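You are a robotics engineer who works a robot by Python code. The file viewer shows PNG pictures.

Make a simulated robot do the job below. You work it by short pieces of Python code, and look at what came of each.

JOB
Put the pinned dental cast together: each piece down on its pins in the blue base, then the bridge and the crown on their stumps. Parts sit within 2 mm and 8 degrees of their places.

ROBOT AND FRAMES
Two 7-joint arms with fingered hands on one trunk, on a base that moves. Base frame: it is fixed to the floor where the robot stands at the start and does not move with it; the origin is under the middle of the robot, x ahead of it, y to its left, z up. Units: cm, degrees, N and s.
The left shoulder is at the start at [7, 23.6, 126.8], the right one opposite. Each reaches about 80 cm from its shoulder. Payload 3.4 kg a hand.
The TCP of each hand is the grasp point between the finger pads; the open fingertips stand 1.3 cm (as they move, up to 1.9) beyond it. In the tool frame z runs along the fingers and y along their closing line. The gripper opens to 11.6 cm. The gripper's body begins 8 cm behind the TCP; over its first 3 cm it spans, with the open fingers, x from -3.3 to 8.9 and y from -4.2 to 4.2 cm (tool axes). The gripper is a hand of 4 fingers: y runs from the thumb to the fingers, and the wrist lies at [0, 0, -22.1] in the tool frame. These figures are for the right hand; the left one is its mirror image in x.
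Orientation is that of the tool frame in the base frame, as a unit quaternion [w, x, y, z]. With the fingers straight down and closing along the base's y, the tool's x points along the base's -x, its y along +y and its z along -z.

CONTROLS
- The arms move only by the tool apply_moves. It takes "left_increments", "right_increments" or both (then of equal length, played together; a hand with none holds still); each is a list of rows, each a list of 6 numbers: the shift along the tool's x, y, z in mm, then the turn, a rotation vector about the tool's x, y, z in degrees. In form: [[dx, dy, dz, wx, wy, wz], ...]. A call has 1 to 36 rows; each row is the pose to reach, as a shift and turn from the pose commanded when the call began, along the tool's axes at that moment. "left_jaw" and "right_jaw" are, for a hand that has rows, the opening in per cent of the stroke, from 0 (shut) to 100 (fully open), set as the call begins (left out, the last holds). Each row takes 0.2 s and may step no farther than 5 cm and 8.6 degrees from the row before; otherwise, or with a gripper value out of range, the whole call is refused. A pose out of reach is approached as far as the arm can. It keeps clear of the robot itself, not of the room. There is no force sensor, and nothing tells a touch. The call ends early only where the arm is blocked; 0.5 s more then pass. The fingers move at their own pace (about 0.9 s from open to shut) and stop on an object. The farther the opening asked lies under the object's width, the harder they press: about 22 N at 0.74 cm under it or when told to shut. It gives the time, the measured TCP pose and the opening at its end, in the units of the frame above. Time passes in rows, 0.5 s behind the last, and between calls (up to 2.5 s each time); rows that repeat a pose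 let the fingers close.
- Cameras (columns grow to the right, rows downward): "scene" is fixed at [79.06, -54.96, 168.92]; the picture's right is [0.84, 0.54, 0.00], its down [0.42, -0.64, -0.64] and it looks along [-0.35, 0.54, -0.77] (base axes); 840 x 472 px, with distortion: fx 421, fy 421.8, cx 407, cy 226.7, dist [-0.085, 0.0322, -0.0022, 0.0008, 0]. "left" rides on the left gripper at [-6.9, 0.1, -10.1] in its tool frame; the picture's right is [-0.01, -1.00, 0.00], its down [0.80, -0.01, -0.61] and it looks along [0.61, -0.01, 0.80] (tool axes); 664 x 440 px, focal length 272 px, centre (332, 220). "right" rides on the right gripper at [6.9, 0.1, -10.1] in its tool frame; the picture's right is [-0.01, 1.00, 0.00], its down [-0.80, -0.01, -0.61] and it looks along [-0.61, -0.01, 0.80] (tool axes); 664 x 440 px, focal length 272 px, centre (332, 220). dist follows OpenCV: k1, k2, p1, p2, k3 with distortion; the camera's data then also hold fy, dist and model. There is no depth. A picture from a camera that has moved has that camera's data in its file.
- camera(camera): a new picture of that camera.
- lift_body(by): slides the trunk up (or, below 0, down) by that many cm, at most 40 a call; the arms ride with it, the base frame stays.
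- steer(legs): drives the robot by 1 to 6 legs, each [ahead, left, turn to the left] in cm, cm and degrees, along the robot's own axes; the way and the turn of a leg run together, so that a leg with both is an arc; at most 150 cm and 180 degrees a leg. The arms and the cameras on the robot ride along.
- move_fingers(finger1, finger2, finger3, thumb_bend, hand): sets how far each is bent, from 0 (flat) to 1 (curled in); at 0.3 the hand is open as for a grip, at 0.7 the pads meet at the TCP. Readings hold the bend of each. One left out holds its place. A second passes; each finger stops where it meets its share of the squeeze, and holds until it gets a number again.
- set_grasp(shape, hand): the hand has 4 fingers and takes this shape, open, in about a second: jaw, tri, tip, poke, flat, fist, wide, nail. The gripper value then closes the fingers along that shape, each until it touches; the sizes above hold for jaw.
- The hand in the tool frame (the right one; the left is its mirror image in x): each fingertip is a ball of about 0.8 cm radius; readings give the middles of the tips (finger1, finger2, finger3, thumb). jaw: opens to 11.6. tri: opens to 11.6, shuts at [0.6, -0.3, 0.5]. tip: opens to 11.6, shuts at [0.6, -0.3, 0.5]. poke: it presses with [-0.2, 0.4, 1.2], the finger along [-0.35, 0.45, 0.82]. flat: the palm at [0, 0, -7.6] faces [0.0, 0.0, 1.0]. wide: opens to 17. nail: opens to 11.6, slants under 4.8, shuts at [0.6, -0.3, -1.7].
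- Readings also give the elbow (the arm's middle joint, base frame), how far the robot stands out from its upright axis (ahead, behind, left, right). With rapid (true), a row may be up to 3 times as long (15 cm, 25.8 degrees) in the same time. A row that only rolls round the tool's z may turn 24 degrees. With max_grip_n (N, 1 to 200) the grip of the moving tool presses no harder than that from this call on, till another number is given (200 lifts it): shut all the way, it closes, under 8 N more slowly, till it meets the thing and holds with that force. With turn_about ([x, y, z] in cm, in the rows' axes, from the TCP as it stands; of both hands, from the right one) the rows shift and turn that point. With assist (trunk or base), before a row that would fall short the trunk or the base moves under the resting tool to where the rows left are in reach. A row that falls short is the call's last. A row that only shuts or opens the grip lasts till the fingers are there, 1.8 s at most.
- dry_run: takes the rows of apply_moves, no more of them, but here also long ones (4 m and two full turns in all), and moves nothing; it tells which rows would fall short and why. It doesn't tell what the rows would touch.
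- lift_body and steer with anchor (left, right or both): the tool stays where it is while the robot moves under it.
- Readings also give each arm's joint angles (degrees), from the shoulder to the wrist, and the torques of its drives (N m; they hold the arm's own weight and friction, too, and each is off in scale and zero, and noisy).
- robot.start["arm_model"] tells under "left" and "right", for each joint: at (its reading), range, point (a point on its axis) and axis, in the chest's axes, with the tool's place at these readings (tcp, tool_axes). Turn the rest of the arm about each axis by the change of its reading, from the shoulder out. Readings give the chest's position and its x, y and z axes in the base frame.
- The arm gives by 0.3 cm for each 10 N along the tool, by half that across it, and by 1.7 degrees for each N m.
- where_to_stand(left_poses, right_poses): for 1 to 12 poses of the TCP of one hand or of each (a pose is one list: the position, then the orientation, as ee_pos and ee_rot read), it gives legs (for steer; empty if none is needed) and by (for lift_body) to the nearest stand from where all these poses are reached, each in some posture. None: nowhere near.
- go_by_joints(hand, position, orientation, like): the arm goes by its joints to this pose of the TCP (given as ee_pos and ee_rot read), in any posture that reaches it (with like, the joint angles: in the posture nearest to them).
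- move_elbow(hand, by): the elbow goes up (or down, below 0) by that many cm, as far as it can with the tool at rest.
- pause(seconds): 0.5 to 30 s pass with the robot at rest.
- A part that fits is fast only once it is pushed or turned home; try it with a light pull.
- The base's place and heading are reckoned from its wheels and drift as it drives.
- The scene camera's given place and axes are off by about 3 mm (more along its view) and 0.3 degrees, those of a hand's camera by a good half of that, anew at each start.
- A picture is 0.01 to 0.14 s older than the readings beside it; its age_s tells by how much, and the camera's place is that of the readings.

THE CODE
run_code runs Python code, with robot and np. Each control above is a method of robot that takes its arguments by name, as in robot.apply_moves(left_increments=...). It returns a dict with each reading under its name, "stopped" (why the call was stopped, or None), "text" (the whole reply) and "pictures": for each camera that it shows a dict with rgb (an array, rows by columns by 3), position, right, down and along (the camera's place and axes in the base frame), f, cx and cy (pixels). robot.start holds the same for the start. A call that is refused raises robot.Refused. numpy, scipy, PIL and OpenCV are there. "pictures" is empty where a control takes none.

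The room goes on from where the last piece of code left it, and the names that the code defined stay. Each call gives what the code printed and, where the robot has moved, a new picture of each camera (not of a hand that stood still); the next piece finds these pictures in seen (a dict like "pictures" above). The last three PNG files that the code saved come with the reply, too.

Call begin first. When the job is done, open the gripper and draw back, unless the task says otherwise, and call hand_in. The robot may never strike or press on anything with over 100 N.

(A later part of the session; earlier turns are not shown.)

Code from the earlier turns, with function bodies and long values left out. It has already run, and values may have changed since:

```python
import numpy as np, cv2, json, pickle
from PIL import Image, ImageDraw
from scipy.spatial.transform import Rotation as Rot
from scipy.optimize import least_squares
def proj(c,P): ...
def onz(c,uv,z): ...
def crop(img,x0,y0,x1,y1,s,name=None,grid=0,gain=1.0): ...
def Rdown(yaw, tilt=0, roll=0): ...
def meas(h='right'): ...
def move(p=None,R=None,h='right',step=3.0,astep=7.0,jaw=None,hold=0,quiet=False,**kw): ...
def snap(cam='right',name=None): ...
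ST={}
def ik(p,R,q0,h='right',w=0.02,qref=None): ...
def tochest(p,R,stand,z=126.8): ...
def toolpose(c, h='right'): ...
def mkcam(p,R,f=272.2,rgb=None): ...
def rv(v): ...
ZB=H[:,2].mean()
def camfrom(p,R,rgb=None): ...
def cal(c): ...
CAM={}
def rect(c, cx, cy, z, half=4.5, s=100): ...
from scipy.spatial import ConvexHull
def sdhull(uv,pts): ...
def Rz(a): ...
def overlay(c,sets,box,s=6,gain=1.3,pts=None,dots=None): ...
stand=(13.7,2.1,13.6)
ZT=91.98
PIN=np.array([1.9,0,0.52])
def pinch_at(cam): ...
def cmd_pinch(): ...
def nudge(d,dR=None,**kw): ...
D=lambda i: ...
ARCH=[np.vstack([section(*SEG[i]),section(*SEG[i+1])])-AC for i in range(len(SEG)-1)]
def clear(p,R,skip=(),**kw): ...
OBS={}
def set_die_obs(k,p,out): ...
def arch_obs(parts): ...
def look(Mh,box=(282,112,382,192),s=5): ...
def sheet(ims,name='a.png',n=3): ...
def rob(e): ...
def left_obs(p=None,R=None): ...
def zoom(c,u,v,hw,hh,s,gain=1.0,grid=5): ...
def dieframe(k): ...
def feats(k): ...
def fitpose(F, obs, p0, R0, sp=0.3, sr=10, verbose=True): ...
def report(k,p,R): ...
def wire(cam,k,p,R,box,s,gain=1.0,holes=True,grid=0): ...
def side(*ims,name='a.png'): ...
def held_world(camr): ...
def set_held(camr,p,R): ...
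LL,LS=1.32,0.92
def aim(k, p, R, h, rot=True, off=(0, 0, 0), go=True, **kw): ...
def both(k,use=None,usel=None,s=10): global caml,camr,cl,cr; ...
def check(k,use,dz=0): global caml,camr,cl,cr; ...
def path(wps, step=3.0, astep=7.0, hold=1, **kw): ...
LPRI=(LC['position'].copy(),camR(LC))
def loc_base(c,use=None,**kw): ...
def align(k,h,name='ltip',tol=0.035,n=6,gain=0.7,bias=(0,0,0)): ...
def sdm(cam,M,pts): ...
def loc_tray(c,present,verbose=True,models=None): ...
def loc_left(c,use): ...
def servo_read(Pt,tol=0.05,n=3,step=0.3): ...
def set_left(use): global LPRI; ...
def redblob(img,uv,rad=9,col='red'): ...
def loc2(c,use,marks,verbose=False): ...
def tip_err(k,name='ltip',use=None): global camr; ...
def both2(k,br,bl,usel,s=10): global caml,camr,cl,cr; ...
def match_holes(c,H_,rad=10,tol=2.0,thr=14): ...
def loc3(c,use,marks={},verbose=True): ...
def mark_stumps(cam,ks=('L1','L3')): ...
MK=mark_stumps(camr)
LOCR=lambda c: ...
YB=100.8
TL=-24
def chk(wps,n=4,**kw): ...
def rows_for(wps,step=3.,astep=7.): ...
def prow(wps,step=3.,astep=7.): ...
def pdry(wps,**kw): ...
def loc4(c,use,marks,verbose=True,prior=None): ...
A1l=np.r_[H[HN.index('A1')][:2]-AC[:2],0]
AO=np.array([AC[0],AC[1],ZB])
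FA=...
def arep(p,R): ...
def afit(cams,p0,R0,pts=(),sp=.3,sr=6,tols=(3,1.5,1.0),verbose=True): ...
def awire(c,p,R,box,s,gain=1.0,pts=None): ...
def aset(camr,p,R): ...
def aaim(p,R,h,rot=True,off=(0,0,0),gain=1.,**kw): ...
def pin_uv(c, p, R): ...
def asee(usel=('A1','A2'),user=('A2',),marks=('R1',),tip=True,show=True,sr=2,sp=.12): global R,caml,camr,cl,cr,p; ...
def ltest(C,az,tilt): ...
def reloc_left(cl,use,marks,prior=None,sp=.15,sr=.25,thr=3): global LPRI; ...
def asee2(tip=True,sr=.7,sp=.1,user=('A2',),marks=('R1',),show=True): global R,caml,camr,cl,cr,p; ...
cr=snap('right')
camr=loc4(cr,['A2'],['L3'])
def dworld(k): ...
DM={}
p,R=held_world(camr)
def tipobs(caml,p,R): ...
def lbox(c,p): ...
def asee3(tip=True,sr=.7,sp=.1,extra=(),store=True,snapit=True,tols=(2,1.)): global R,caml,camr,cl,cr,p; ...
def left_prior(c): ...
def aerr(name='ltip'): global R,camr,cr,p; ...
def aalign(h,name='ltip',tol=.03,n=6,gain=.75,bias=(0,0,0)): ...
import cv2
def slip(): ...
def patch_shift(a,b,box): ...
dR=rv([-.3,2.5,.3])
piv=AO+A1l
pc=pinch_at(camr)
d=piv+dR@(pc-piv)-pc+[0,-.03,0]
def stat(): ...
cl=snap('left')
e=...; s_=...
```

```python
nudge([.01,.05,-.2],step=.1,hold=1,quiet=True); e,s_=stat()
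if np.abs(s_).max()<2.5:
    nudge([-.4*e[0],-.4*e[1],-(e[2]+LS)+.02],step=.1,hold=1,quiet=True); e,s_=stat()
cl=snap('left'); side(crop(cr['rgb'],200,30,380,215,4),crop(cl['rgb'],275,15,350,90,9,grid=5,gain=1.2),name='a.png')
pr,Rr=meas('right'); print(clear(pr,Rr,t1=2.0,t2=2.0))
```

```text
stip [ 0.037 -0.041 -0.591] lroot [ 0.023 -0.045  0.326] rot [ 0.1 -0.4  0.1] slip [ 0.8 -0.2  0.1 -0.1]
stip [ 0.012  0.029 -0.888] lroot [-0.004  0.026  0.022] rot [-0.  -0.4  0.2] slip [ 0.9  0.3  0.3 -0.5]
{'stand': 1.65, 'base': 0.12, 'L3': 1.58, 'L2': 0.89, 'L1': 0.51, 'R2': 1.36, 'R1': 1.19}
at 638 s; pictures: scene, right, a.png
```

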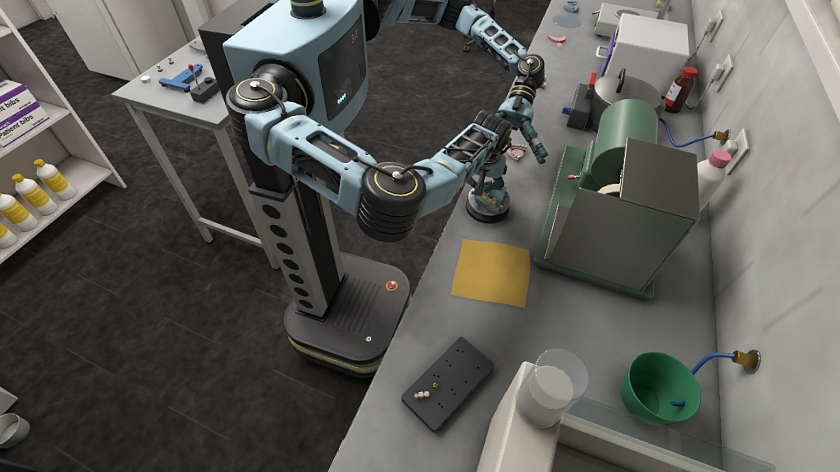

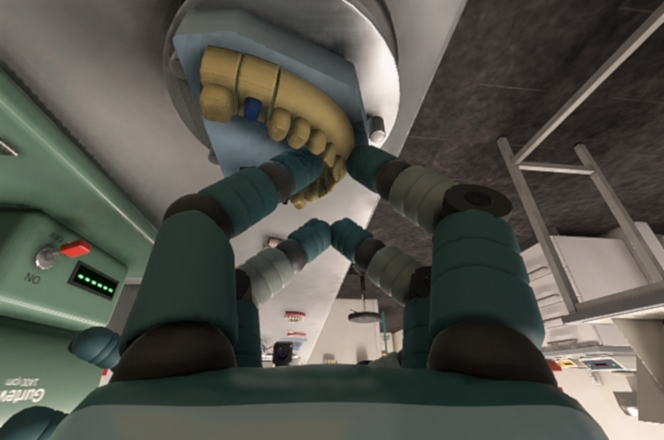

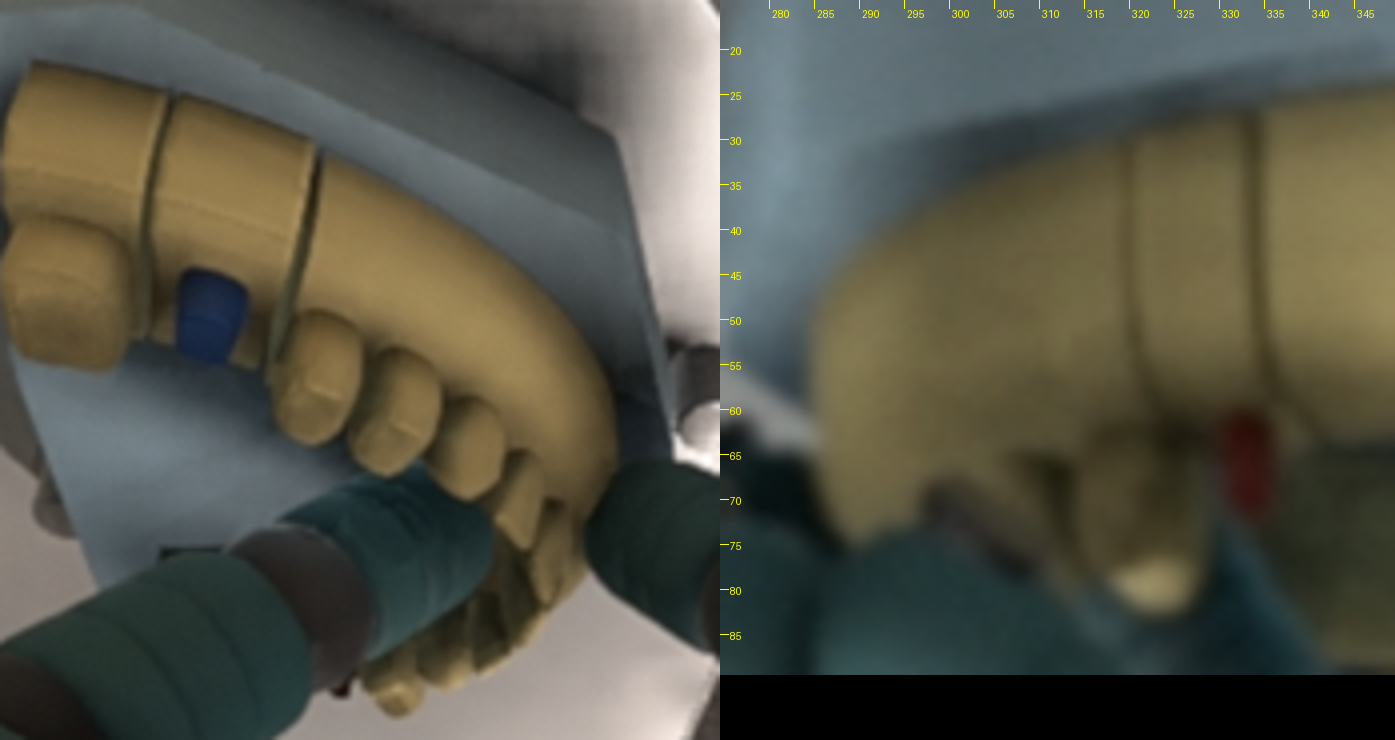

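```python
nudge([0,0,-.1],step=.1,hold=1,quiet=True); e,s_=stat()
move(jaw=20,hold=6)
nudge([0,0,3.2],step=.6,hold=1)
OBS['arch']=arch_obs([P+AO for P in ARCH])
cr=snap('right'); cl=snap('left'); camr=loc_tray(cr,['R1','R2'],models=DM); caml=mkcam(*LPRI,272.2,cl['rgb'])
side(awire(camr,AO,np.eye(3),(200,0,370,175),4),awire(caml,AO,np.eye(3),(275,10,385,115),6,1.2),name='a.png')
```

```text
stip [ 0.005  0.019 -0.929] lroot [-0.013  0.015 -0.02 ] rot [-0.  -0.4  0.2] slip [ 0.1  0.2 -0.6  0. ]
right t 641.5 at [54.22 17.37 97.26] err [ 0.05  0.1  -0.2 ] rot err [ 0.03 -0.12 -0.17] w 2.5
right t 643.1 at [ 54.22  17.36 100.68] err [0.05 0.09 0.02] rot err [-0.05 -0.2  -0.27] w 2.5
tray loc {'R1': 38, 'R2': 48} corr [ 0.01  0.03  0.04 -0.   -0.01  0.01]
at 643 s; pictures: scene, right, a.png
```

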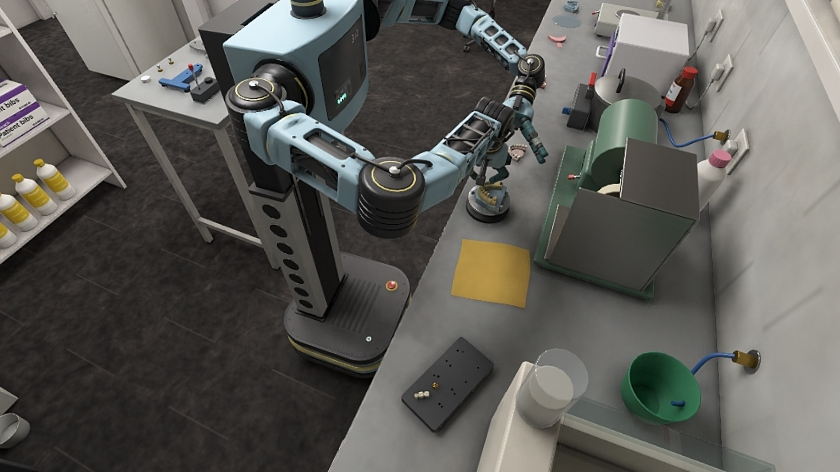

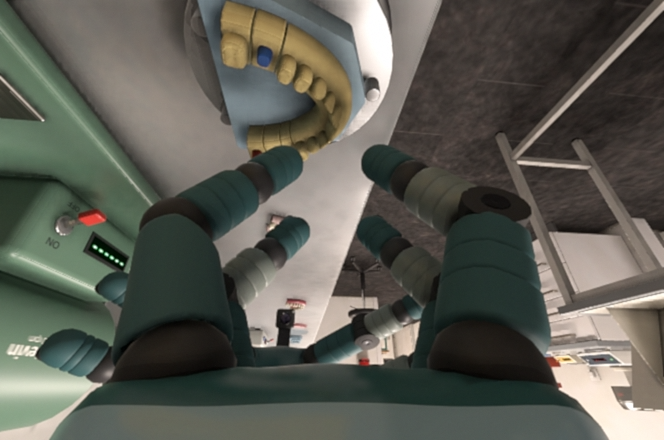

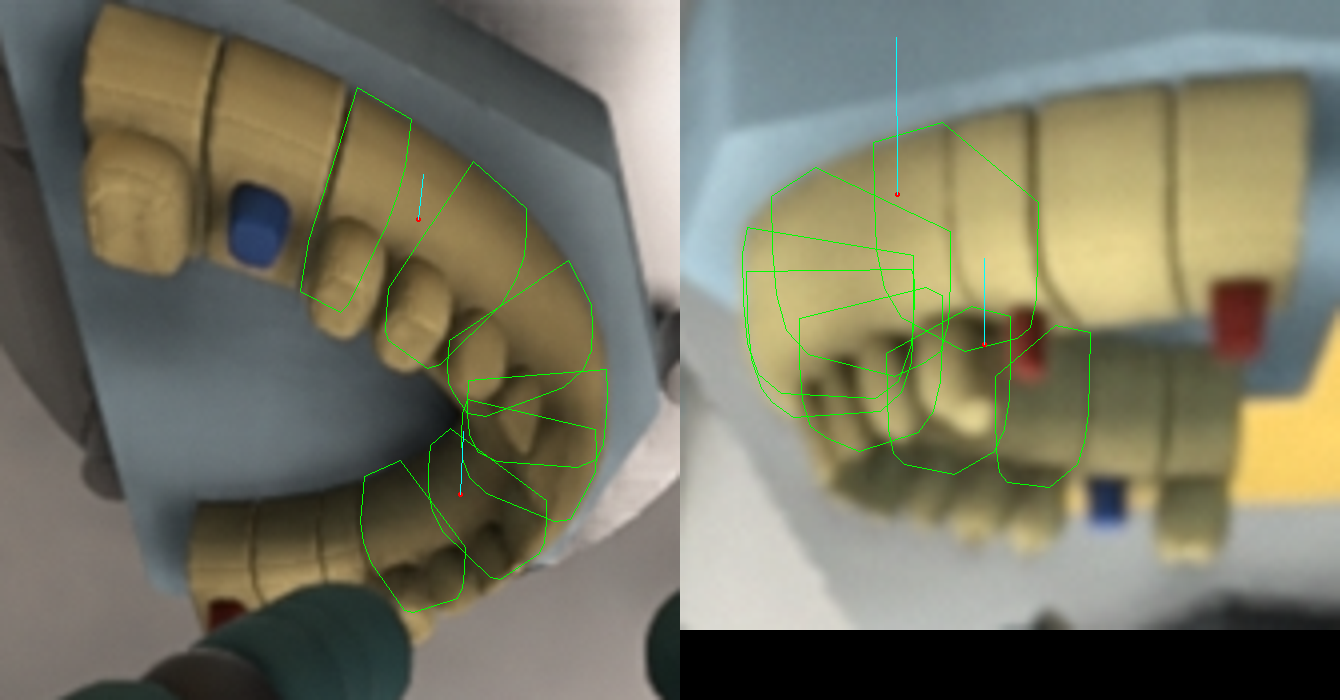

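```python
def cpose(C,yaw,tilt):
    R=Rdown(yaw,tilt); return np.array(C,float)-R@np.array([6.9,.1,-10.1])+R@PIN,R
views=[cpose((58.5,8.0,105),95,-28),cpose((52.5,13,105.5),12,-25),cpose((57.5,13.2,106.5),-75,2)]
P0=cmd_pinch(); wps=[(P0,Rdown(YB,TL)),(P0+[0,0,1.5],Rdown(YB,TL)),views[0],(np.array([62,17,102.]),Rdown(55,-26)),views[1],(np.array([62,9,101.]),Rdown(-35,-10)),(views[2][0]+[0,0,4],views[2][1]),views[2]]
chk(wps,t1=2.1,t2=2.1)
```

```text
[ 54.6  15.8 100. ] {'arch': 2.07}
[ 54.6  15.8 100.5] {'arch': 2.49}
[ 54.6  15.8 101. ] {}
[ 55.7  16.3 100. ] {'arch': 1.53}
[56.7 16.8 99. ] {'L3': 1.85, 'L2': 2.26, 'L1': 2.21, 'R2': 2.44, 'arch': 0.45}
[57.8 17.4 98. ] {'base': 1.71, 'L3': 1.64, 'L2': 1.39, 'L1': 0.64, 'arch': -0.17}
[59.2 17.2 99.3] {'L3': 1.91, 'L2': 1.91, 'L1': 1.56, 'arch': 1.29}
[ 60.6  17.1 100.7] {}
[ 62.  17. 102.] {}
[ 61.8  16.3 100.7] {}
[61.6 15.5 99.3] {}
[61.3 14.8 98. ] {'base': 1.98, 'R2': 1.76}
[61.6 12.9 99. ] {'R2': 2.2}
[ 61.8  10.9 100. ] {}
[ 62.   9. 101.] {}
[ 60.9   8.9 100.6] {}
[ 59.7   8.8 100.1] {}
[58.6  8.7 99.7] {}
[58.6  8.7 98.4] {}
[58.6  8.7 97. ] {}
[58.6  8.7 95.7] {'stand': 2.39}
at 643 s; pictures: none, as the robot has not moved
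```

```python
v2=cpose((52.5,14.5,106.5),12,-25); print(clear(v2[0]-v2[1]@PIN,v2[1],t1=2.1,t2=2.1))
path([(P0+[0,0,1.5],Rdown(YB,TL)),(np.array([60,16,102.]),Rdown(55,-26)),v2],hold=2)
CAM['s0']=snap('right')
path([(np.array([62,9,101.]),Rdown(-35,-10)),(views[2][0]+[0,0,4],views[2][1]),views[2]],hold=2)
CAM['s1']=snap('right')
ims=[]
for k in('s0','s1'):
    c=cal(CAM[k]); u=proj(c,MK['R1'])[0].astype(int); print(u); ims.append(crop(c['rgb'],u[0]-45,max(0,u[1]-40),u[0]+45,max(0,u[1]-40)+80,8,gain=1.3))
side(*ims,name='a.png'); Image.fromarray(CAM['s0']['rgb']).save('b.png')
```

```text
{'left': 2.22, 'R2': 2.07}
t 646.7 err [-0.01  0.19  0.04] w 2.5 [86.4, 11.6, -98.1, 92.9, 60.4, -79.3, -2.1]
t 650.5 err [-0.12  0.07 -0.06] w 2.5 [71.9, 27.7, -85.2, 97.1, 74.2, -86.7, 67.6]
[272  31]
[352  15]
at 651 s; pictures: scene, right, a.png, b.png
```

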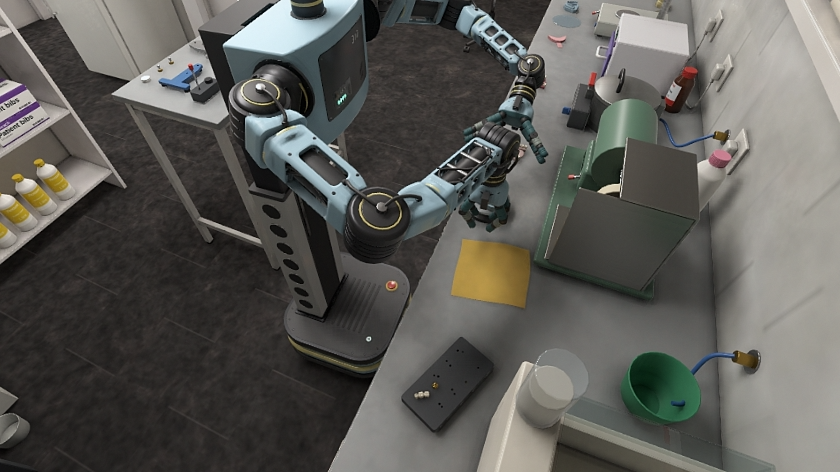

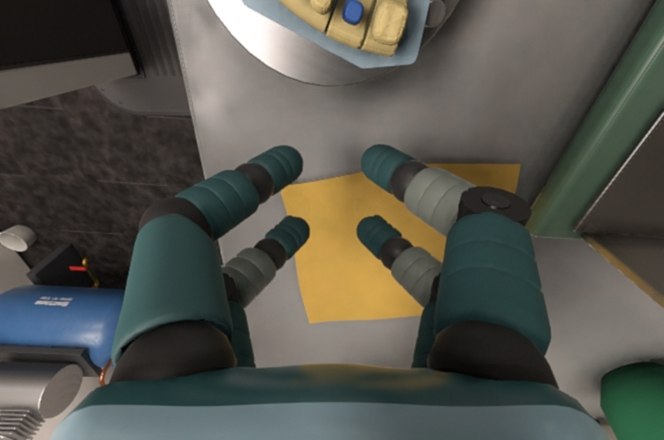

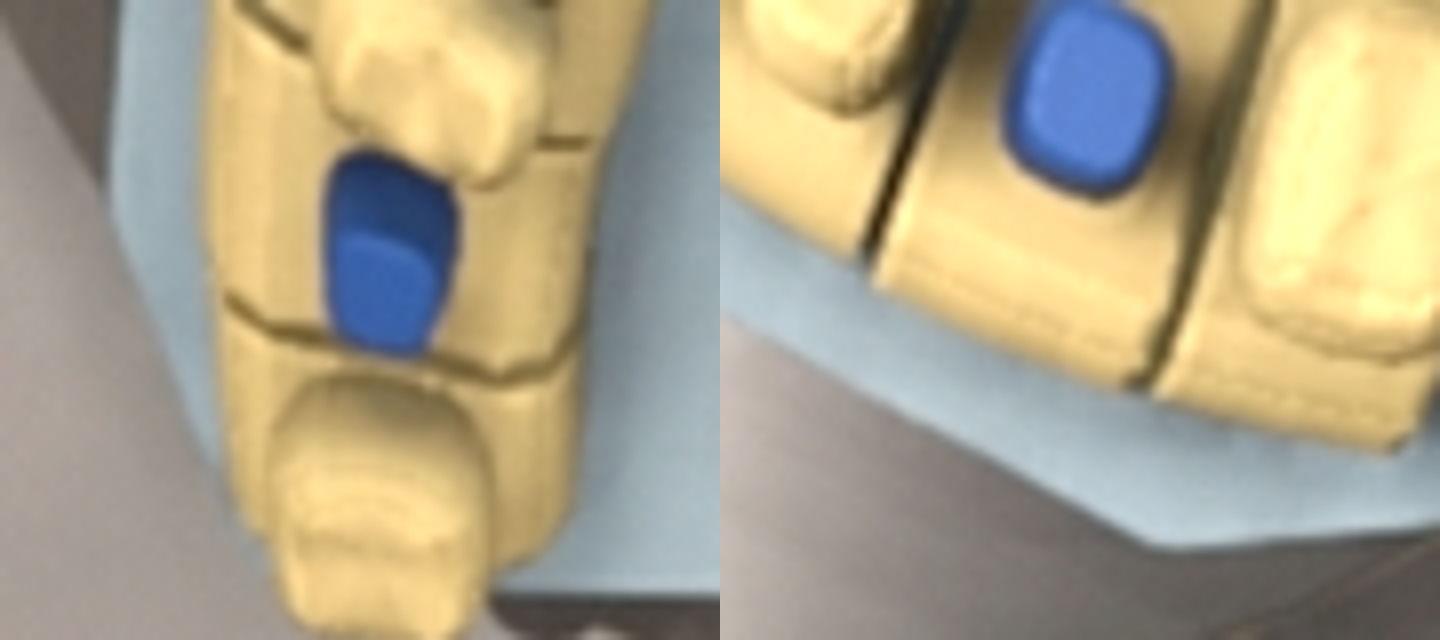

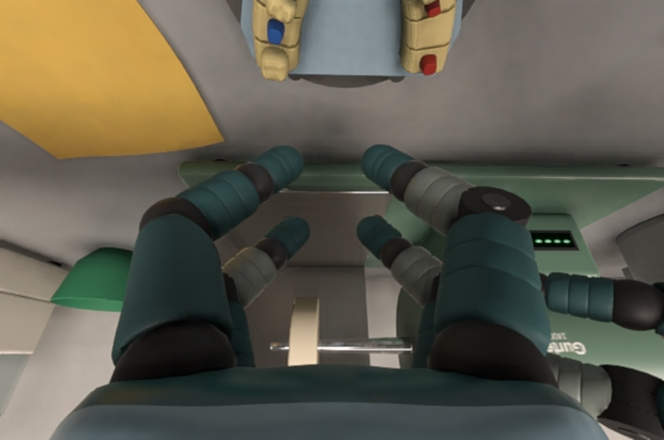

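```python
v3=cpose((57.0,20.3,111.3),-85,8); v4=cpose((57.3,17.0,111.5),-80,14)
wps=[views[2],(views[2][0]+[0,0,5],views[2][1]),v4,v3]; chk(wps,t1=2.1,t2=2.1)
```

```text
[58.6  8.7 97.4] {}
[58.6  8.7 99. ] {}
[ 58.6   8.7 100.7] {}
[ 58.3  10.7 100.5] {}
[ 57.9  12.7 100.2] {'R2': 2.02, 'arch': 2.15}
[ 57.6  14.7 100. ] {'R2': 1.76, 'arch': 1.49}
[ 57.5  15.4 100. ] {'R2': 1.41, 'arch': 1.53}
[ 57.3  16.1 100.1] {'R2': 1.26, 'R1': 2.29, 'arch': 1.56}
[ 57.2  16.8 100.1] {'R2': 1.28, 'R1': 2.2, 'arch': 1.35}
at 651 s; pictures: none, as the robot has not moved
```

```python
path(wps[1:3],hold=2); CAM['s2']=snap('right')
path([v3],hold=2); CAM['s3']=snap('right')
ims=[]
for k in('s2','s3'):
    c=loc4(CAM[k],[],['L1','L3','R1']); ims.append(rect(c,57,16.3,ZB+1.75,half=3.8,s=95))
print(type(ims[0])); side(*[Image.fromarray(i) if isinstance(i,np.ndarray) else i for i in ims],name='a.png')
```

```text
t 652.2 err [0.   0.13 0.04] w 2.5 [71.8, 25.1, -79.5, 97.3, 77.6, -81.3, 73.4]
t 653.2 err [ 0.13  0.04 -0.07] w 2.5 [74.2, 17.1, -81.2, 91.7, 76.0, -86.2, 81.4]
loc4 [] 3 [-0.03 -0.17  0.01 -0.03  0.    0.03] [ 0.1 -0.8 -1.   0.7  0.6  0.6]
loc4 [] 3 [-0.04 -0.07 -0.04 -0.01  0.    0.01] [ 0.4 -0.9 -1.3  1.7  0.4 -0.1]
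<class 'numpy.ndarray'>
at 653 s; pictures: scene, right, a.png
```

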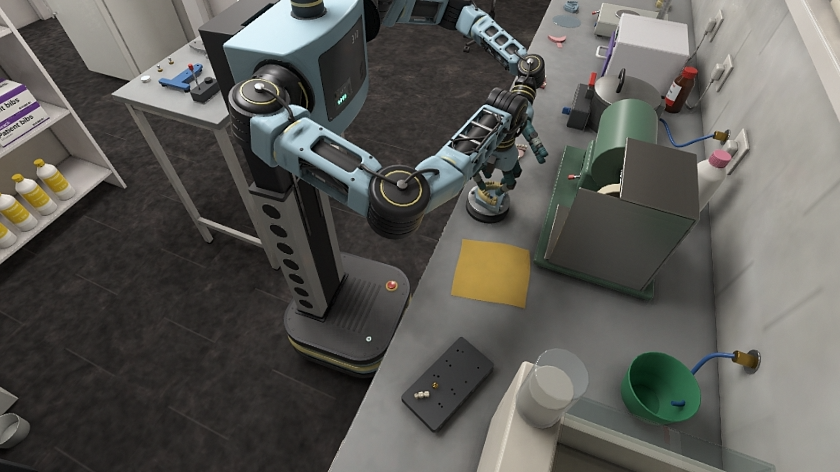

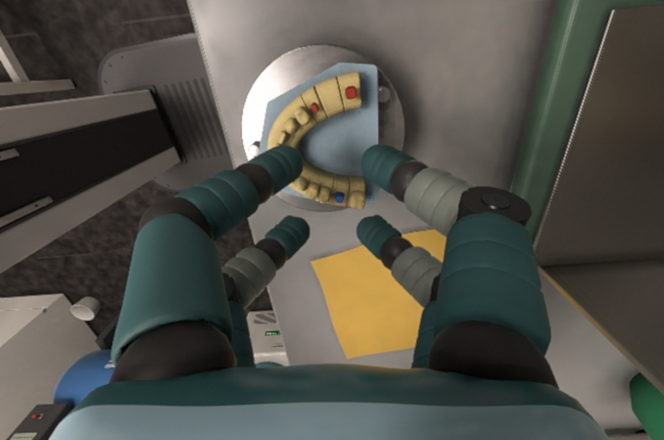

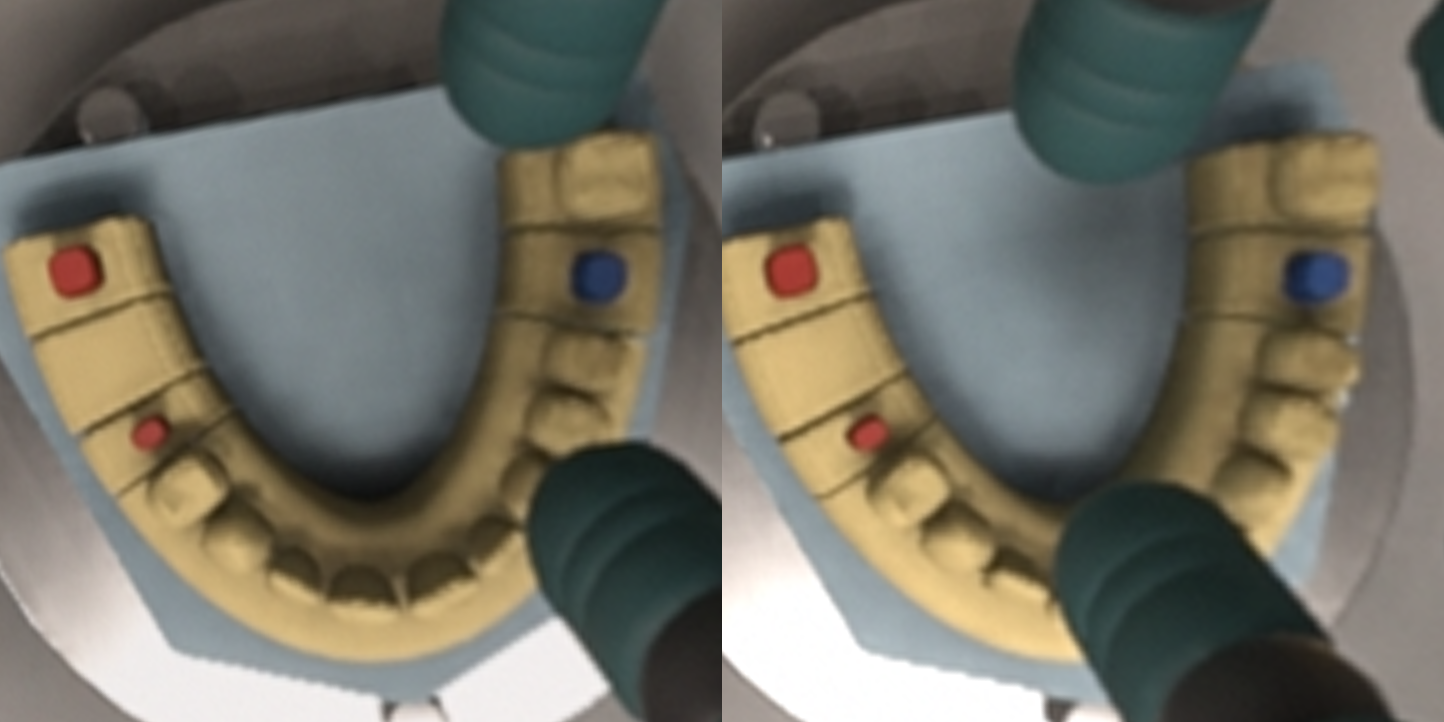

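```python
TC=np.array([67.9,-32.3,ZT+.4])
def oview(yaw,tilt,z,d,T=TC): 
    a=np.radians(yaw); return cpose((T[0]-d*np.cos(a),T[1]-d*np.sin(a),z),yaw,tilt)
VV={'top':oview(-100,10,106.3,0.3),'m135':oview(-135,-40,100,8.),'m90':oview(-90,-45,99,7.5),'m45':oview(-45,-48,98.5,7),'p0':oview(0,-48,98.5,7.),'p45':oview(45,-45,99,7.5)}
q=np.array(ST['right_joint angles'])
for k,(P,R) in VV.items():
    q,e,_=ik(*tochest(P-R@PIN,R,stand),q); c=camfrom(P-R@PIN,R,None)
    print(k,P.round(1),q.round(0),round(e,3),clear(P-R@PIN,R,t1=2.1,t2=2.1),proj(c,np.array([[68.6,-30.5,ZT],[66.6,-34,ZT]])).round(0).tolist())
```

```text
top [ 67.3 -35.   95. ] [ 41.  83. -54.  83.  96. -74.  20.] 0.001 {'bridge': 1.47, 'tray': 1.93} [[341.0, 40.0], [314.0, 129.0]]
m135 [ 66.  -34.1  95.1] [  87.   53. -112.   66.   86. -105.   71.] 0.002 {'bridge': 1.76, 'tray': 2.04, 'box': 1.18} [[305.0, -1.0], [340.0, 90.0]]
m90 [ 67.8 -35.8  95. ] [  80.   63. -103.   91.   53. -101.   46.] 0.001 {'bridge': 1.85, 'tray': 2.01} [[361.0, -32.0], [298.0, 67.0]]
m45 [ 70.8 -35.4  95.1] [ 41.  78. -64. 111.  24. -79.  14.] 0.001 {'tray': 2.12} [[403.0, -19.0], [259.0, 18.0]]
p0 [ 72.1 -32.4  95.1] [ 17.  94. -49. 113.  23. -31. -10.] 0.0 {'tray': 2.12} [[392.0, 27.0], [258.0, -39.0]]
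p45 [ 70.5 -29.9  95. ] [ 18.  94. -47.  96. -42.  27.  26.] 0.0 {'crown': 1.95, 'tray': 2.01} [[354.0, 68.0], [320.0, -46.0]]
at 653 s; pictures: none, as the robot has not moved
```

```python
VV={'top':oview(-100,10,106.3,0.3),'m125':oview(-125,-40,99.8,9.3),'m85':oview(-85,-45,98.8,9.3),'m42':oview(-42,-48,98.2,8.2),'p0':oview(0,-48,98.2,8.8),'p40':oview(40,-40,99.6,9.6)}
q=np.array(ST['right_joint angles'])
for k,(P,R) in VV.items():
    q,e,_=ik(*tochest(P-R@PIN,R,stand),q); c=camfrom(P-R@PIN,R,None)
    print(k,P.round(1),q.round(0),round(e,3),clear(P-R@PIN,R,t1=2.1,t2=2.1),proj(c,np.array([[68.6,-30.5,ZT],[66.6,-34,ZT]])).round(0).tolist())
P0=cmd_pinch(); wps=[(P0,v3[1]),(P0+[0,-2,3],v3[1]),(np.array([62,-5,104.]),Rdown(-92,9)),(VV['top'][0]+[0,0,5],VV['top'][1])]+list(VV.values()); chk(wps,n=3,t1=2.1,t2=2.1)
```

```text
top [ 67.3 -35.   95. ] [ 41.  83. -54.  83.  96. -74.  20.] 0.001 {'bridge': 1.47, 'tray': 1.93} [[341.0, 40.0], [314.0, 129.0]]
m125 [ 67.  -33.4  94.9] [  87.   52. -112.   69.   81. -104.   66.] 0.001 {'bridge': 1.66, 'tray': 1.84} [[319.0, 40.0], [331.0, 113.0]]
m85 [ 68.  -34.   94.8] [  80.   63. -103.   94.   51. -101.   45.] 0.001 {'bridge': 1.06, 'tray': 1.81} [[360.0, 36.0], [300.0, 98.0]]
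m42 [ 70.1 -34.4  94.8] [ 37.  79. -61. 113.  22. -78.  14.] 0.001 {'bridge': 2.19, 'tray': 1.82} [[394.0, 32.0], [268.0, 53.0]]
p0 [ 70.3 -32.4  94.8] [ 17.  98. -52. 116.  17. -31.  -3.] 0.0 {'crown': 1.53, 'bridge': 2.24, 'tray': 1.82} [[382.0, 73.0], [275.0, 33.0]]
p40 [ 68.8 -31.7  94.7] [ 19.  98. -50. 100. -52.  24.  40.] 0.0 {'crown': 1.03, 'bridge': 1.63, 'tray': 1.64} [[353.0, 114.0], [319.0, 47.0]]
[ 57.2  15.8 101.6] {}
[ 57.2  14.8 103.1] {}
[ 59.6   4.9 103.5] {}
[ 62.  -5. 104.] {}
[ 64.7 -20.  102. ] {}
[ 67.3 -35.  100. ] {}
[ 67.3 -35.   97.5] {}
[ 67.3 -35.   95. ] {'bridge': 1.47, 'tray': 1.93}
[ 67.2 -34.2  94.9] {'bridge': 1.59, 'tray': 1.76}
[ 67.  -33.4  94.9] {'bridge': 1.66, 'tray': 1.84}
[ 67.5 -33.7  94.9] {'bridge': 1.3, 'tray': 1.81}
[ 68.  -34.   94.8] {'bridge': 1.06, 'tray': 1.81}
[ 69.  -34.2  94.8] {'bridge': 1.3, 'tray': 1.8}
[ 70.1 -34.4  94.8] {'bridge': 2.19, 'tray': 1.82}
[ 70.2 -33.4  94.8] {'crown': 2.01, 'bridge': 2.3, 'tray': 1.82}
[ 70.3 -32.4  94.8] {'crown': 1.53, 'bridge': 2.24, 'tray': 1.82}
[ 69.6 -32.   94.7] {'crown': 0.89, 'bridge': 1.98, 'tray': 1.7}
[ 68.8 -31.7  94.7] {'crown': 1.03, 'bridge': 1.63, 'tray': 1.64}
at 653 s; pictures: none, as the robot has not moved
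```

```python
VV.pop('p40'); VV['p0']=oview(-5,-42,99.3,8.8)
path(wps[1:4]+[VV['top']],hold=2); CAM['top']=snap('right')
for k in list(VV)[1:]:
    path([VV[k]],hold=2); CAM[k]=snap('right')
ims=[]
for k in VV:
    c=cal(CAM[k]); u=proj(c,np.array([[68.6,-30.5,ZT+.4],[66.6,-34,ZT+.4]])).mean(0).astype(int); ims.append(np.array(crop(c['rgb'],u[0]-80,max(0,u[1]-70),u[0]+80,max(0,u[1]-70)+140,3,gain=1.2)))
sheet(ims,'a.png',3)
```

```text
t 659.1 err [-0.17  0.11 -0.19] w 2.5 [56.5, 85.6, -72.7, 85.6, 98.6, -69.8, 20.1]
t 661.6 err [-0.14  0.17  0.04] w 2.5 [68.7, 54.3, -83.7, 71.7, 65.3, -112.1, 65.3]
t 663.4 err [-0.1   0.31  0.04] w 2.5 [69.1, 63.2, -91.1, 95.5, 45.9, -103.4, 44.7]
t 666.0 err [-0.14 -0.04  0.  ] w 2.5 [70.6, 80.5, -99.7, 114.2, 24.3, -75.9, 20.7]
t 668.0 err [-0.25  0.01  0.14] w 2.51 [68.9, 94.6, -98.0, 116.7, 31.4, -39.9, -16.4]
at 668 s; pictures: scene, right, a.png
```

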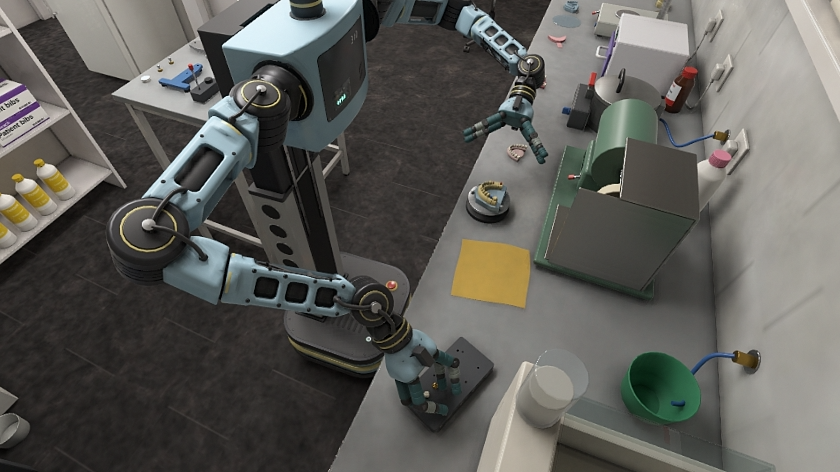

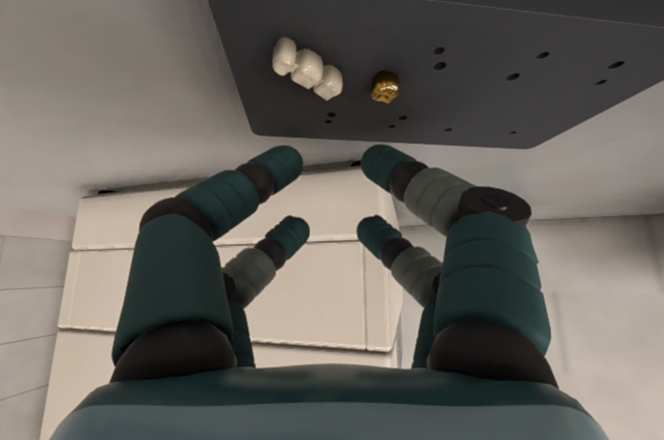

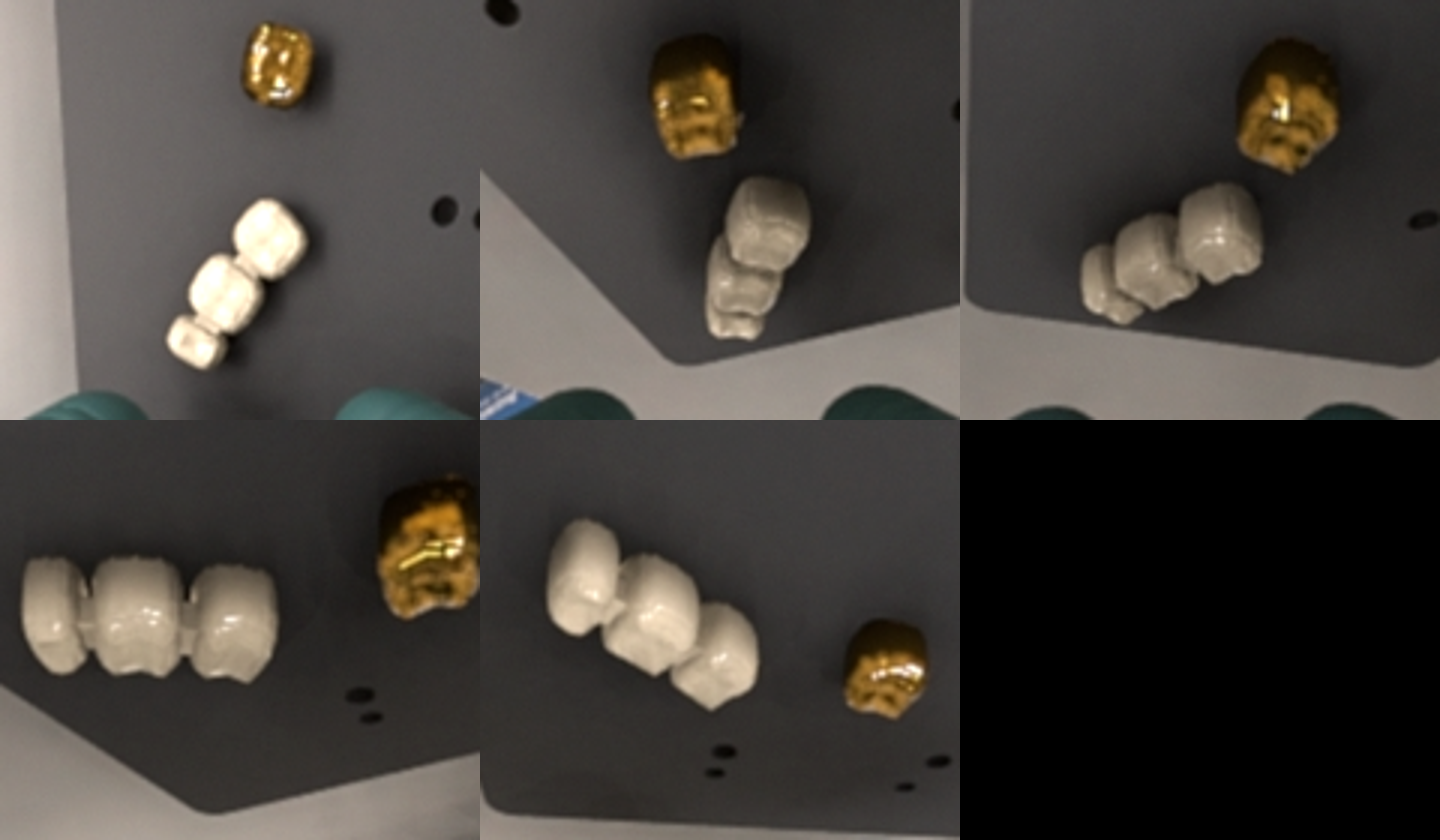

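```python
from scipy import ndimage as ndi
def tray_holes(cam):
    g=cam['rgb'].astype(float).mean(2); bg=ndi.median_filter(g,25); m=(g<0.55*bg)&(bg<130)&(bg>25)
    lab,n=ndi.label(m); out=[]
    for i,sl in enumerate(ndi.find_objects(lab),1):
        a=(lab[sl]==i).sum()
        if a<5 or a>200 or sl[0].start<3 or sl[1].start<3 or sl[0].stop>436 or sl[1].stop>660: continue
        s2=(slice(sl[0].start-2,sl[0].stop+2),slice(sl[1].start-2,sl[1].stop+2)); w=np.clip(1-g[s2]/bg[s2]-.08,0,None); yy,xx=np.mgrid[s2]
        rgb=cam['rgb'][s2].astype(float).reshape(-1,3); 
        if np.abs(rgb[:,0]-rgb[:,2]).max()>16 or np.abs(rgb[:,0]-rgb[:,1]).max()>12 or g[s2].max()>1.25*bg[s2].mean(): continue
        uv=np.array([(w*xx).sum(),(w*yy).sum()])/w.sum(); P=onz(cam,uv,ZT)
        l=(P[:2]-[67.8,-19.0])@np.array([[.979,-.207],[-.207,-.978]]).T
        if .5<l[0]<8 and .5<l[1]<16.5: out.append((uv,P))
    return out
KS=list(VV); TH=[]; OBSV=[]
for k in KS:
    for uv,P in tray_holes(cal(CAM[k])):
        j=[i for i,Q in enumerate(TH) if np.linalg.norm(Q-P)<.33]
        if not j: TH.append(P); j=[len(TH)-1]
        OBSV.append((k,j[0],uv))
for j,Q in enumerate(TH): print(j,Q.round(2),[k for k,i,_ in OBSV if i==j])
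```

```text
0 [ 70.74 -32.67  91.98] ['top', 'm125', 'm85', 'm42', 'p0']
1 [ 71.35 -32.89  91.98] ['top', 'm125', 'm85', 'm42', 'p0']
2 [ 67.42 -28.65  91.98] ['m125', 'p0']
3 [ 72.21 -29.53  91.98] ['m85', 'm42', 'p0']
4 [ 72.96 -26.66  91.98] ['m42', 'p0']
5 [ 71.49 -29.28  91.98] ['m42', 'p0']
6 [ 67.82 -24.96  91.98] ['p0']
7 [ 68.58 -21.96  91.98] ['p0']
8 [ 67.97 -28.4   91.98] ['p0']
9 [ 68.86 -25.4   91.98] ['p0']
10 [ 69.56 -21.7   91.98] ['p0']
at 668 s; pictures: none, as the robot has not moved
```

```python
def tooth(a,b,h,n=3.,s0=.8,s1=.8,zm=.45,N=28,K=7):
    t=np.linspace(0,2*np.pi,N,endpoint=False)+np.pi/N; c,s=np.cos(t),np.sin(t); r=(np.abs(c)**n+np.abs(s)**n)**(-1/n); xy=np.c_[a*r*c,b*r*s]
    out=[]
    for u in np.linspace(0,1,K):
        sc=1-(1-s0)*((zm-u)/zm)**2 if u<zm else 1-(1-s1)*((u-zm)/(1-zm))**2
        out.append(np.c_[xy*sc,np.full(N,u*h)])
    return np.vstack(out)
def edges(cam,parts,rng=3.,step=1.,minc=14,others=(),inw=1.8):
    img=cam['rgb'].astype(float); uvs=[proj(cam,P) for P in parts]; ouv=[proj(cam,P) for P in others]; out=[]
    for i,uv in enumerate(uvs):
        hv=uv[ConvexHull(uv).vertices]; hv=np.vstack([hv,hv[:1]]); L=np.r_[0,np.cumsum(np.linalg.norm(np.diff(hv,axis=0),axis=1))]; s=np.arange(0,L[-1],step)
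        f=lambda s: np.c_[np.interp(s%L[-1],L,hv[:,0]),np.interp(s%L[-1],L,hv[:,1])]
        q=f(s); tn=f(s+1.5)-f(s-1.5); n=np.c_[tn[:,1],-tn[:,0]]; n/=np.linalg.norm(n,axis=1)[:,None]
        if ((q-q.mean(0))*n).sum()<0: n=-n
        ok=(q[:,0]>6)&(q[:,1]>5)&(q[:,0]<657)&(q[:,1]<433)
        for j,u2 in enumerate(uvs+ouv):
            if j!=i:
                eq=ConvexHull(u2).equations
                for dd in(0,2.5): ok&=((q+dd*n)@eq[:,:2].T+eq[:,2]).max(1)>1.0
        ts=np.arange(-rng-inw,rng+inw+.01,.25)
        for a,m in zip(q[ok],n[ok]):
            pr=np.stack([ndi.map_coordinates(img[...,c],[a[1]+ts*m[1],a[0]+ts*m[0]],order=1,mode='nearest') for c in range(3)],1)
            g=np.linalg.norm(pr[4:]-pr[:-4],axis=1); tg=ts[2:-2]; g2=g*(np.abs(tg)<=rng)*np.exp(-(tg/(2*rng))**2); k=g2.argmax()
            if g[k]*2<minc or k<1 or k>len(g)-2 or g[k]<g[k-1] or g[k]<g[k+1]: continue
            w=np.clip(g-.6*g[k],0,None)*(np.abs(tg-tg[k])<1.3); t=(w*tg).sum()/w.sum()
            out.append(np.r_[a+t*m,m])
    return np.array(out).reshape(-1,4)
def units(x):
    U=[]
    for i in range(4):
        cx,cy,hd,a,b,h=x[6*i:6*i+6]; U.append(tooth(a,b,h,*x[24:28])@Rz(hd).T+[cx,cy,ZT+x[28]])
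    return U
x0=np.r_[68.09,-32.74,-55,.5,.48,.8, 67.29,-33.39,-48,.5,.48,.8, 66.64,-34.05,-40,.45,.33,.8, 68.59,-30.53,-10,.47,.52,.8, 3,.8,.8,.45,0]
TPS={k:toolpose(CAM[k]) for k in KS}
def camk(k,y): return camfrom(TPS[k][0]+y[:3],rv(y[3:])@TPS[k][1],CAM[k]['rgb'])
use=[j for j in range(len(TH)) if sum(i==j for _,i,_ in OBSV)>1]
z=np.r_[x0,np.zeros(6*len(KS)),np.array(TH)[use,:2].ravel()]
def unpack(z): return z[:29],{k:camk(k,z[29+6*i:35+6*i]) for i,k in enumerate(KS)},z[29+6*len(KS):].reshape(-1,2)
for rng in(5,3,2):
    x,cams,hh=unpack(z); U=units(x)
    E={k:[edges(cams[k],[U[i]],rng,1.5,others=U[:i]+U[i+1:]) for i in range(4)] for k in KS}
    def f(z):
        x,cams,hh=unpack(z); U=units(x); r=[]
        for k in KS:
            for i in range(4):
                if len(E[k][i]): r.append(.5*rob(sdhull(proj(cams[k],U[i]),E[k][i])[0]/.35))
        for k,j,uv in OBSV:
            if j in use: r.append(rob((proj(cams[k],np.r_[hh[use.index(j)],ZT+x[28]])[0]-uv)/.15))
        y=z[29:29+6*len(KS)].reshape(-1,6); return np.concatenate(r+[(y[:,:3]/.07).ravel(),(y[:,3:]/.1).ravel(),[x[28]/.05]])
    s=least_squares(f,z,x_scale='jac',max_nfev=12); z=s.x; print(s.cost,len(s.fun))
x,cams,hh=unpack(z); U=units(x); print(x[:24].reshape(4,6).round(3),x[24:].round(3)); print(z[29:29+6*len(KS)].reshape(-1,6).round(2))
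ims=[]
for k in KS:
    c=cams[k]; u=proj(c,np.array([[68.6,-30.5,ZT+.4],[66.6,-34,ZT+.4]])).mean(0).astype(int); ims.append(np.array(overlay(c,U,(u[0]-80,max(0,u[1]-70),u[0]+80,max(0,u[1]-70)+140),3,gain=1.2)))
sheet(ims,'a.png',3)
```

```text
327.8492208748706 744
182.96679359580173 858
141.2471879138606 828
[[ 68.026 -32.567 -55.681   0.49    0.454   0.725]
 [ 67.22  -33.221 -46.842   0.483   0.485   0.751]
 [ 66.597 -33.855 -40.515   0.443   0.297   0.747]
 [ 68.502 -30.387 -24.587   0.435   0.469   0.735]] [ 3.999  0.887  0.919  0.255 -0.021]
[[ 0.04 -0.01  0.03  0.    0.01  0.12]
 [-0.04  0.05  0.07  0.01 -0.07  0.06]
 [-0.03 -0.09  0.01  0.07 -0.05 -0.06]
 [-0.01  0.06 -0.06  0.01 -0.15 -0.13]
 [ 0.04 -0.01 -0.01  0.11 -0.07  0.02]]
at 668 s; pictures: a.png
```

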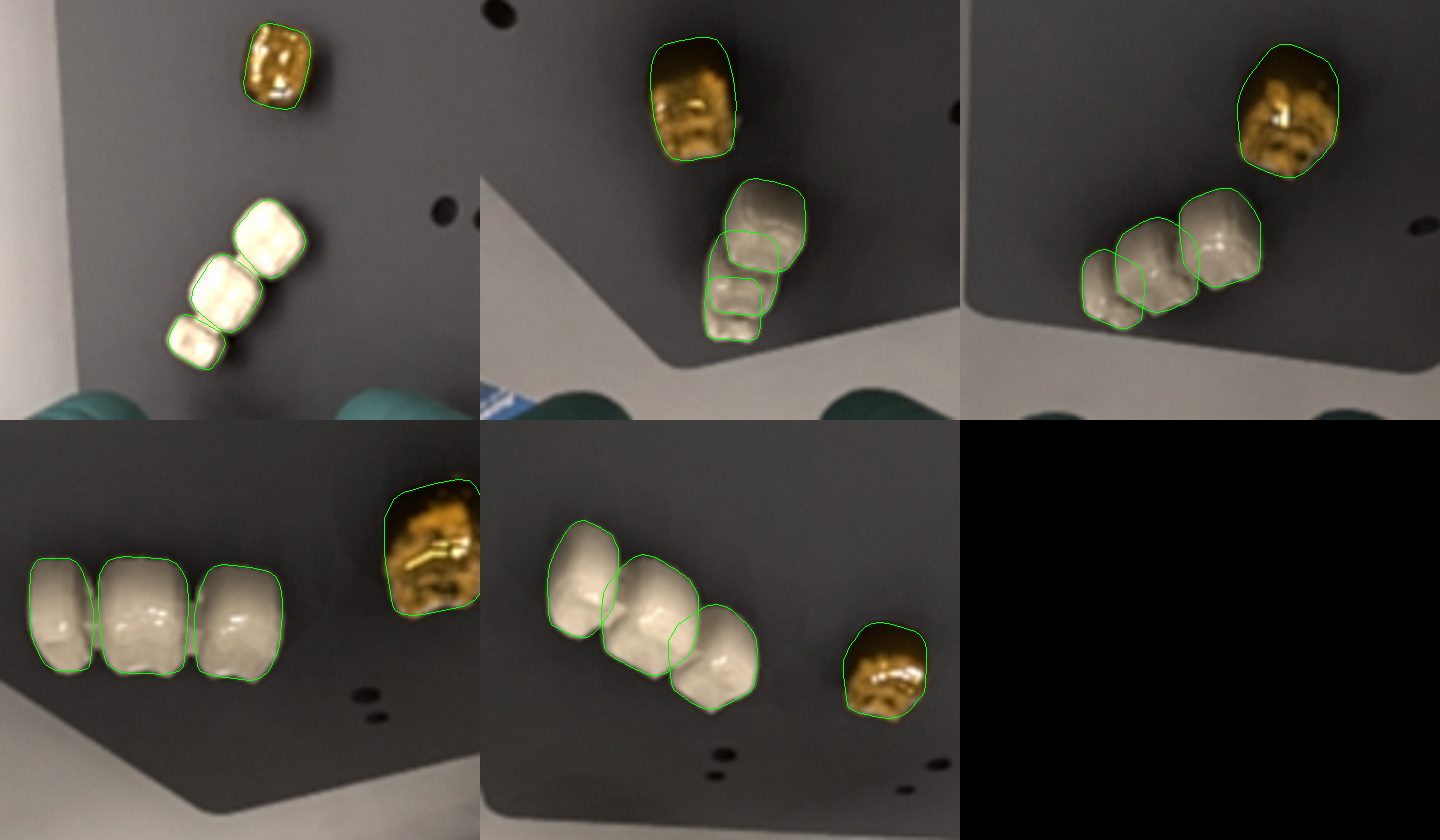

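```python
XU=x.copy(); TCAM=dict(cams)
def zoom(c,P,r=.85,s=330,gain=1.3,up=(0,0,1)):
    # virtual camera looking straight at P, upright
    d=P-c['position']; D=np.linalg.norm(d); d/=D; rt=np.cross(d,up); rt/=np.linalg.norm(rt); dn=np.cross(d,rt)
    g=np.linspace(-r,r,s); Q=P+g[None,:,None]*rt+g[:,None,None]*dn; uv=proj(c,Q.reshape(-1,3)).reshape(s,s,2).astype(np.float32)
    im=cv2.remap(np.ascontiguousarray(c['rgb']),uv[...,0],uv[...,1],cv2.INTER_CUBIC); return np.clip(im.astype(float)*gain,0,255).astype(np.uint8)
Pc=np.array([68.502,-30.387,ZT+.5]); Pp=np.array([67.22,-33.221,ZT+.5])
ims=[zoom(TCAM[k],Pc,.75,280,1.5,up=(1,0,0) if k=='top' else (0,0,1)) for k in KS]+[zoom(TCAM[k],Pp,.75,280,.9 if k=='top' else 1.3,up=(1,0,0) if k=='top' else (0,0,1)) for k in KS]
cs={k:(loc4(CAM[k],[],['R1']) if k in('s0','s1') else loc4(CAM[k],[],['L1','L3','R1'])) for k in('s0','s1','s2','s3')}
ims+=[zoom(cs[k],dieframe('R2')[0]+[0,0,1.8],.75,280,1.1,up=(1,0,0) if k=='s1' else (0,0,1)) for k in('s0','s1','s3')]+[zoom(cs[k],dieframe('R1')[0]+[0,0,1.6],.75,280,1.3,up=(1,0,0) if k=='s1' else (0,0,1)) for k in('s0','s1')]
sheet(ims,'a.png',5)
```

```text
loc4 [] 1 [ 0.02 -0.08  0.02 -0.01  0.    0.02] [-0.2  0. ]
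Traceback (most recent call last):
  File "code149", line 9, in <module>
    cs={k:(loc4(CAM[k],[],['R1']) if k in('s0','s1') else loc4(CAM[k],[],['L1','L3','R1'])) for k in('s0','s1','s2','s3')}
           ~~~~^^^^^^^^^^^^^^^^^^
  File "code117", line 10, in loc4
    s=least_squares(lambda x:np.r_[rob(((proj(mk(x),np.array(P))-np.array(U))/np.array(W)[:,None]).ravel()),x[:3]/.07,x[3:]/.1],x); x=s.x
  File "code117", line 10, in <lambda>
    s=least_squares(lambda x:np.r_[rob(((proj(mk(x),np.array(P))-np.array(U))/np.array(W)[:,None]).ravel()),x[:3]/.07,x[3:]/.1],x); x=s.x
                                         ~~~~^^^^^^^^^^^^^^^^^^^
ValueError: operands could not be broadcast together with shapes (1,0) (3,)
at 668 s; pictures: none, as the robot has not moved
```

```python
cs={'s0':loc4(CAM['s0'],[],['R1']),'s1':cal(CAM['s1']),'s2':loc4(CAM['s2'],[],['L1','L3','R1']),'s3':loc4(CAM['s3'],[],['L1','L3','R1'])}
ims+=[zoom(cs[k],dieframe('R2')[0]+[0,0,1.8],.75,280,1.1,up=(1,0,0) if k=='s1' else (0,0,1)) for k in('s0','s1','s3')]+[zoom(cs[k],dieframe('R1')[0]+[0,0,1.6],.75,280,1.3,up=(1,0,0) if k=='s1' else (0,0,1)) for k in('s0','s1')]
sheet(ims,'a.png',5)
```

```text
loc4 [] 1 [ 0.02 -0.08  0.02 -0.01  0.    0.02] [-0.2  0. ]
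loc4 [] 3 [-0.03 -0.17  0.01 -0.03  0.    0.03] [ 0.1 -0.8 -1.   0.7  0.6  0.6]
loc4 [] 3 [-0.04 -0.07 -0.04 -0.01  0.    0.01] [ 0.4 -0.9 -1.3  1.7  0.4 -0.1]
at 668 s; pictures: a.png
```

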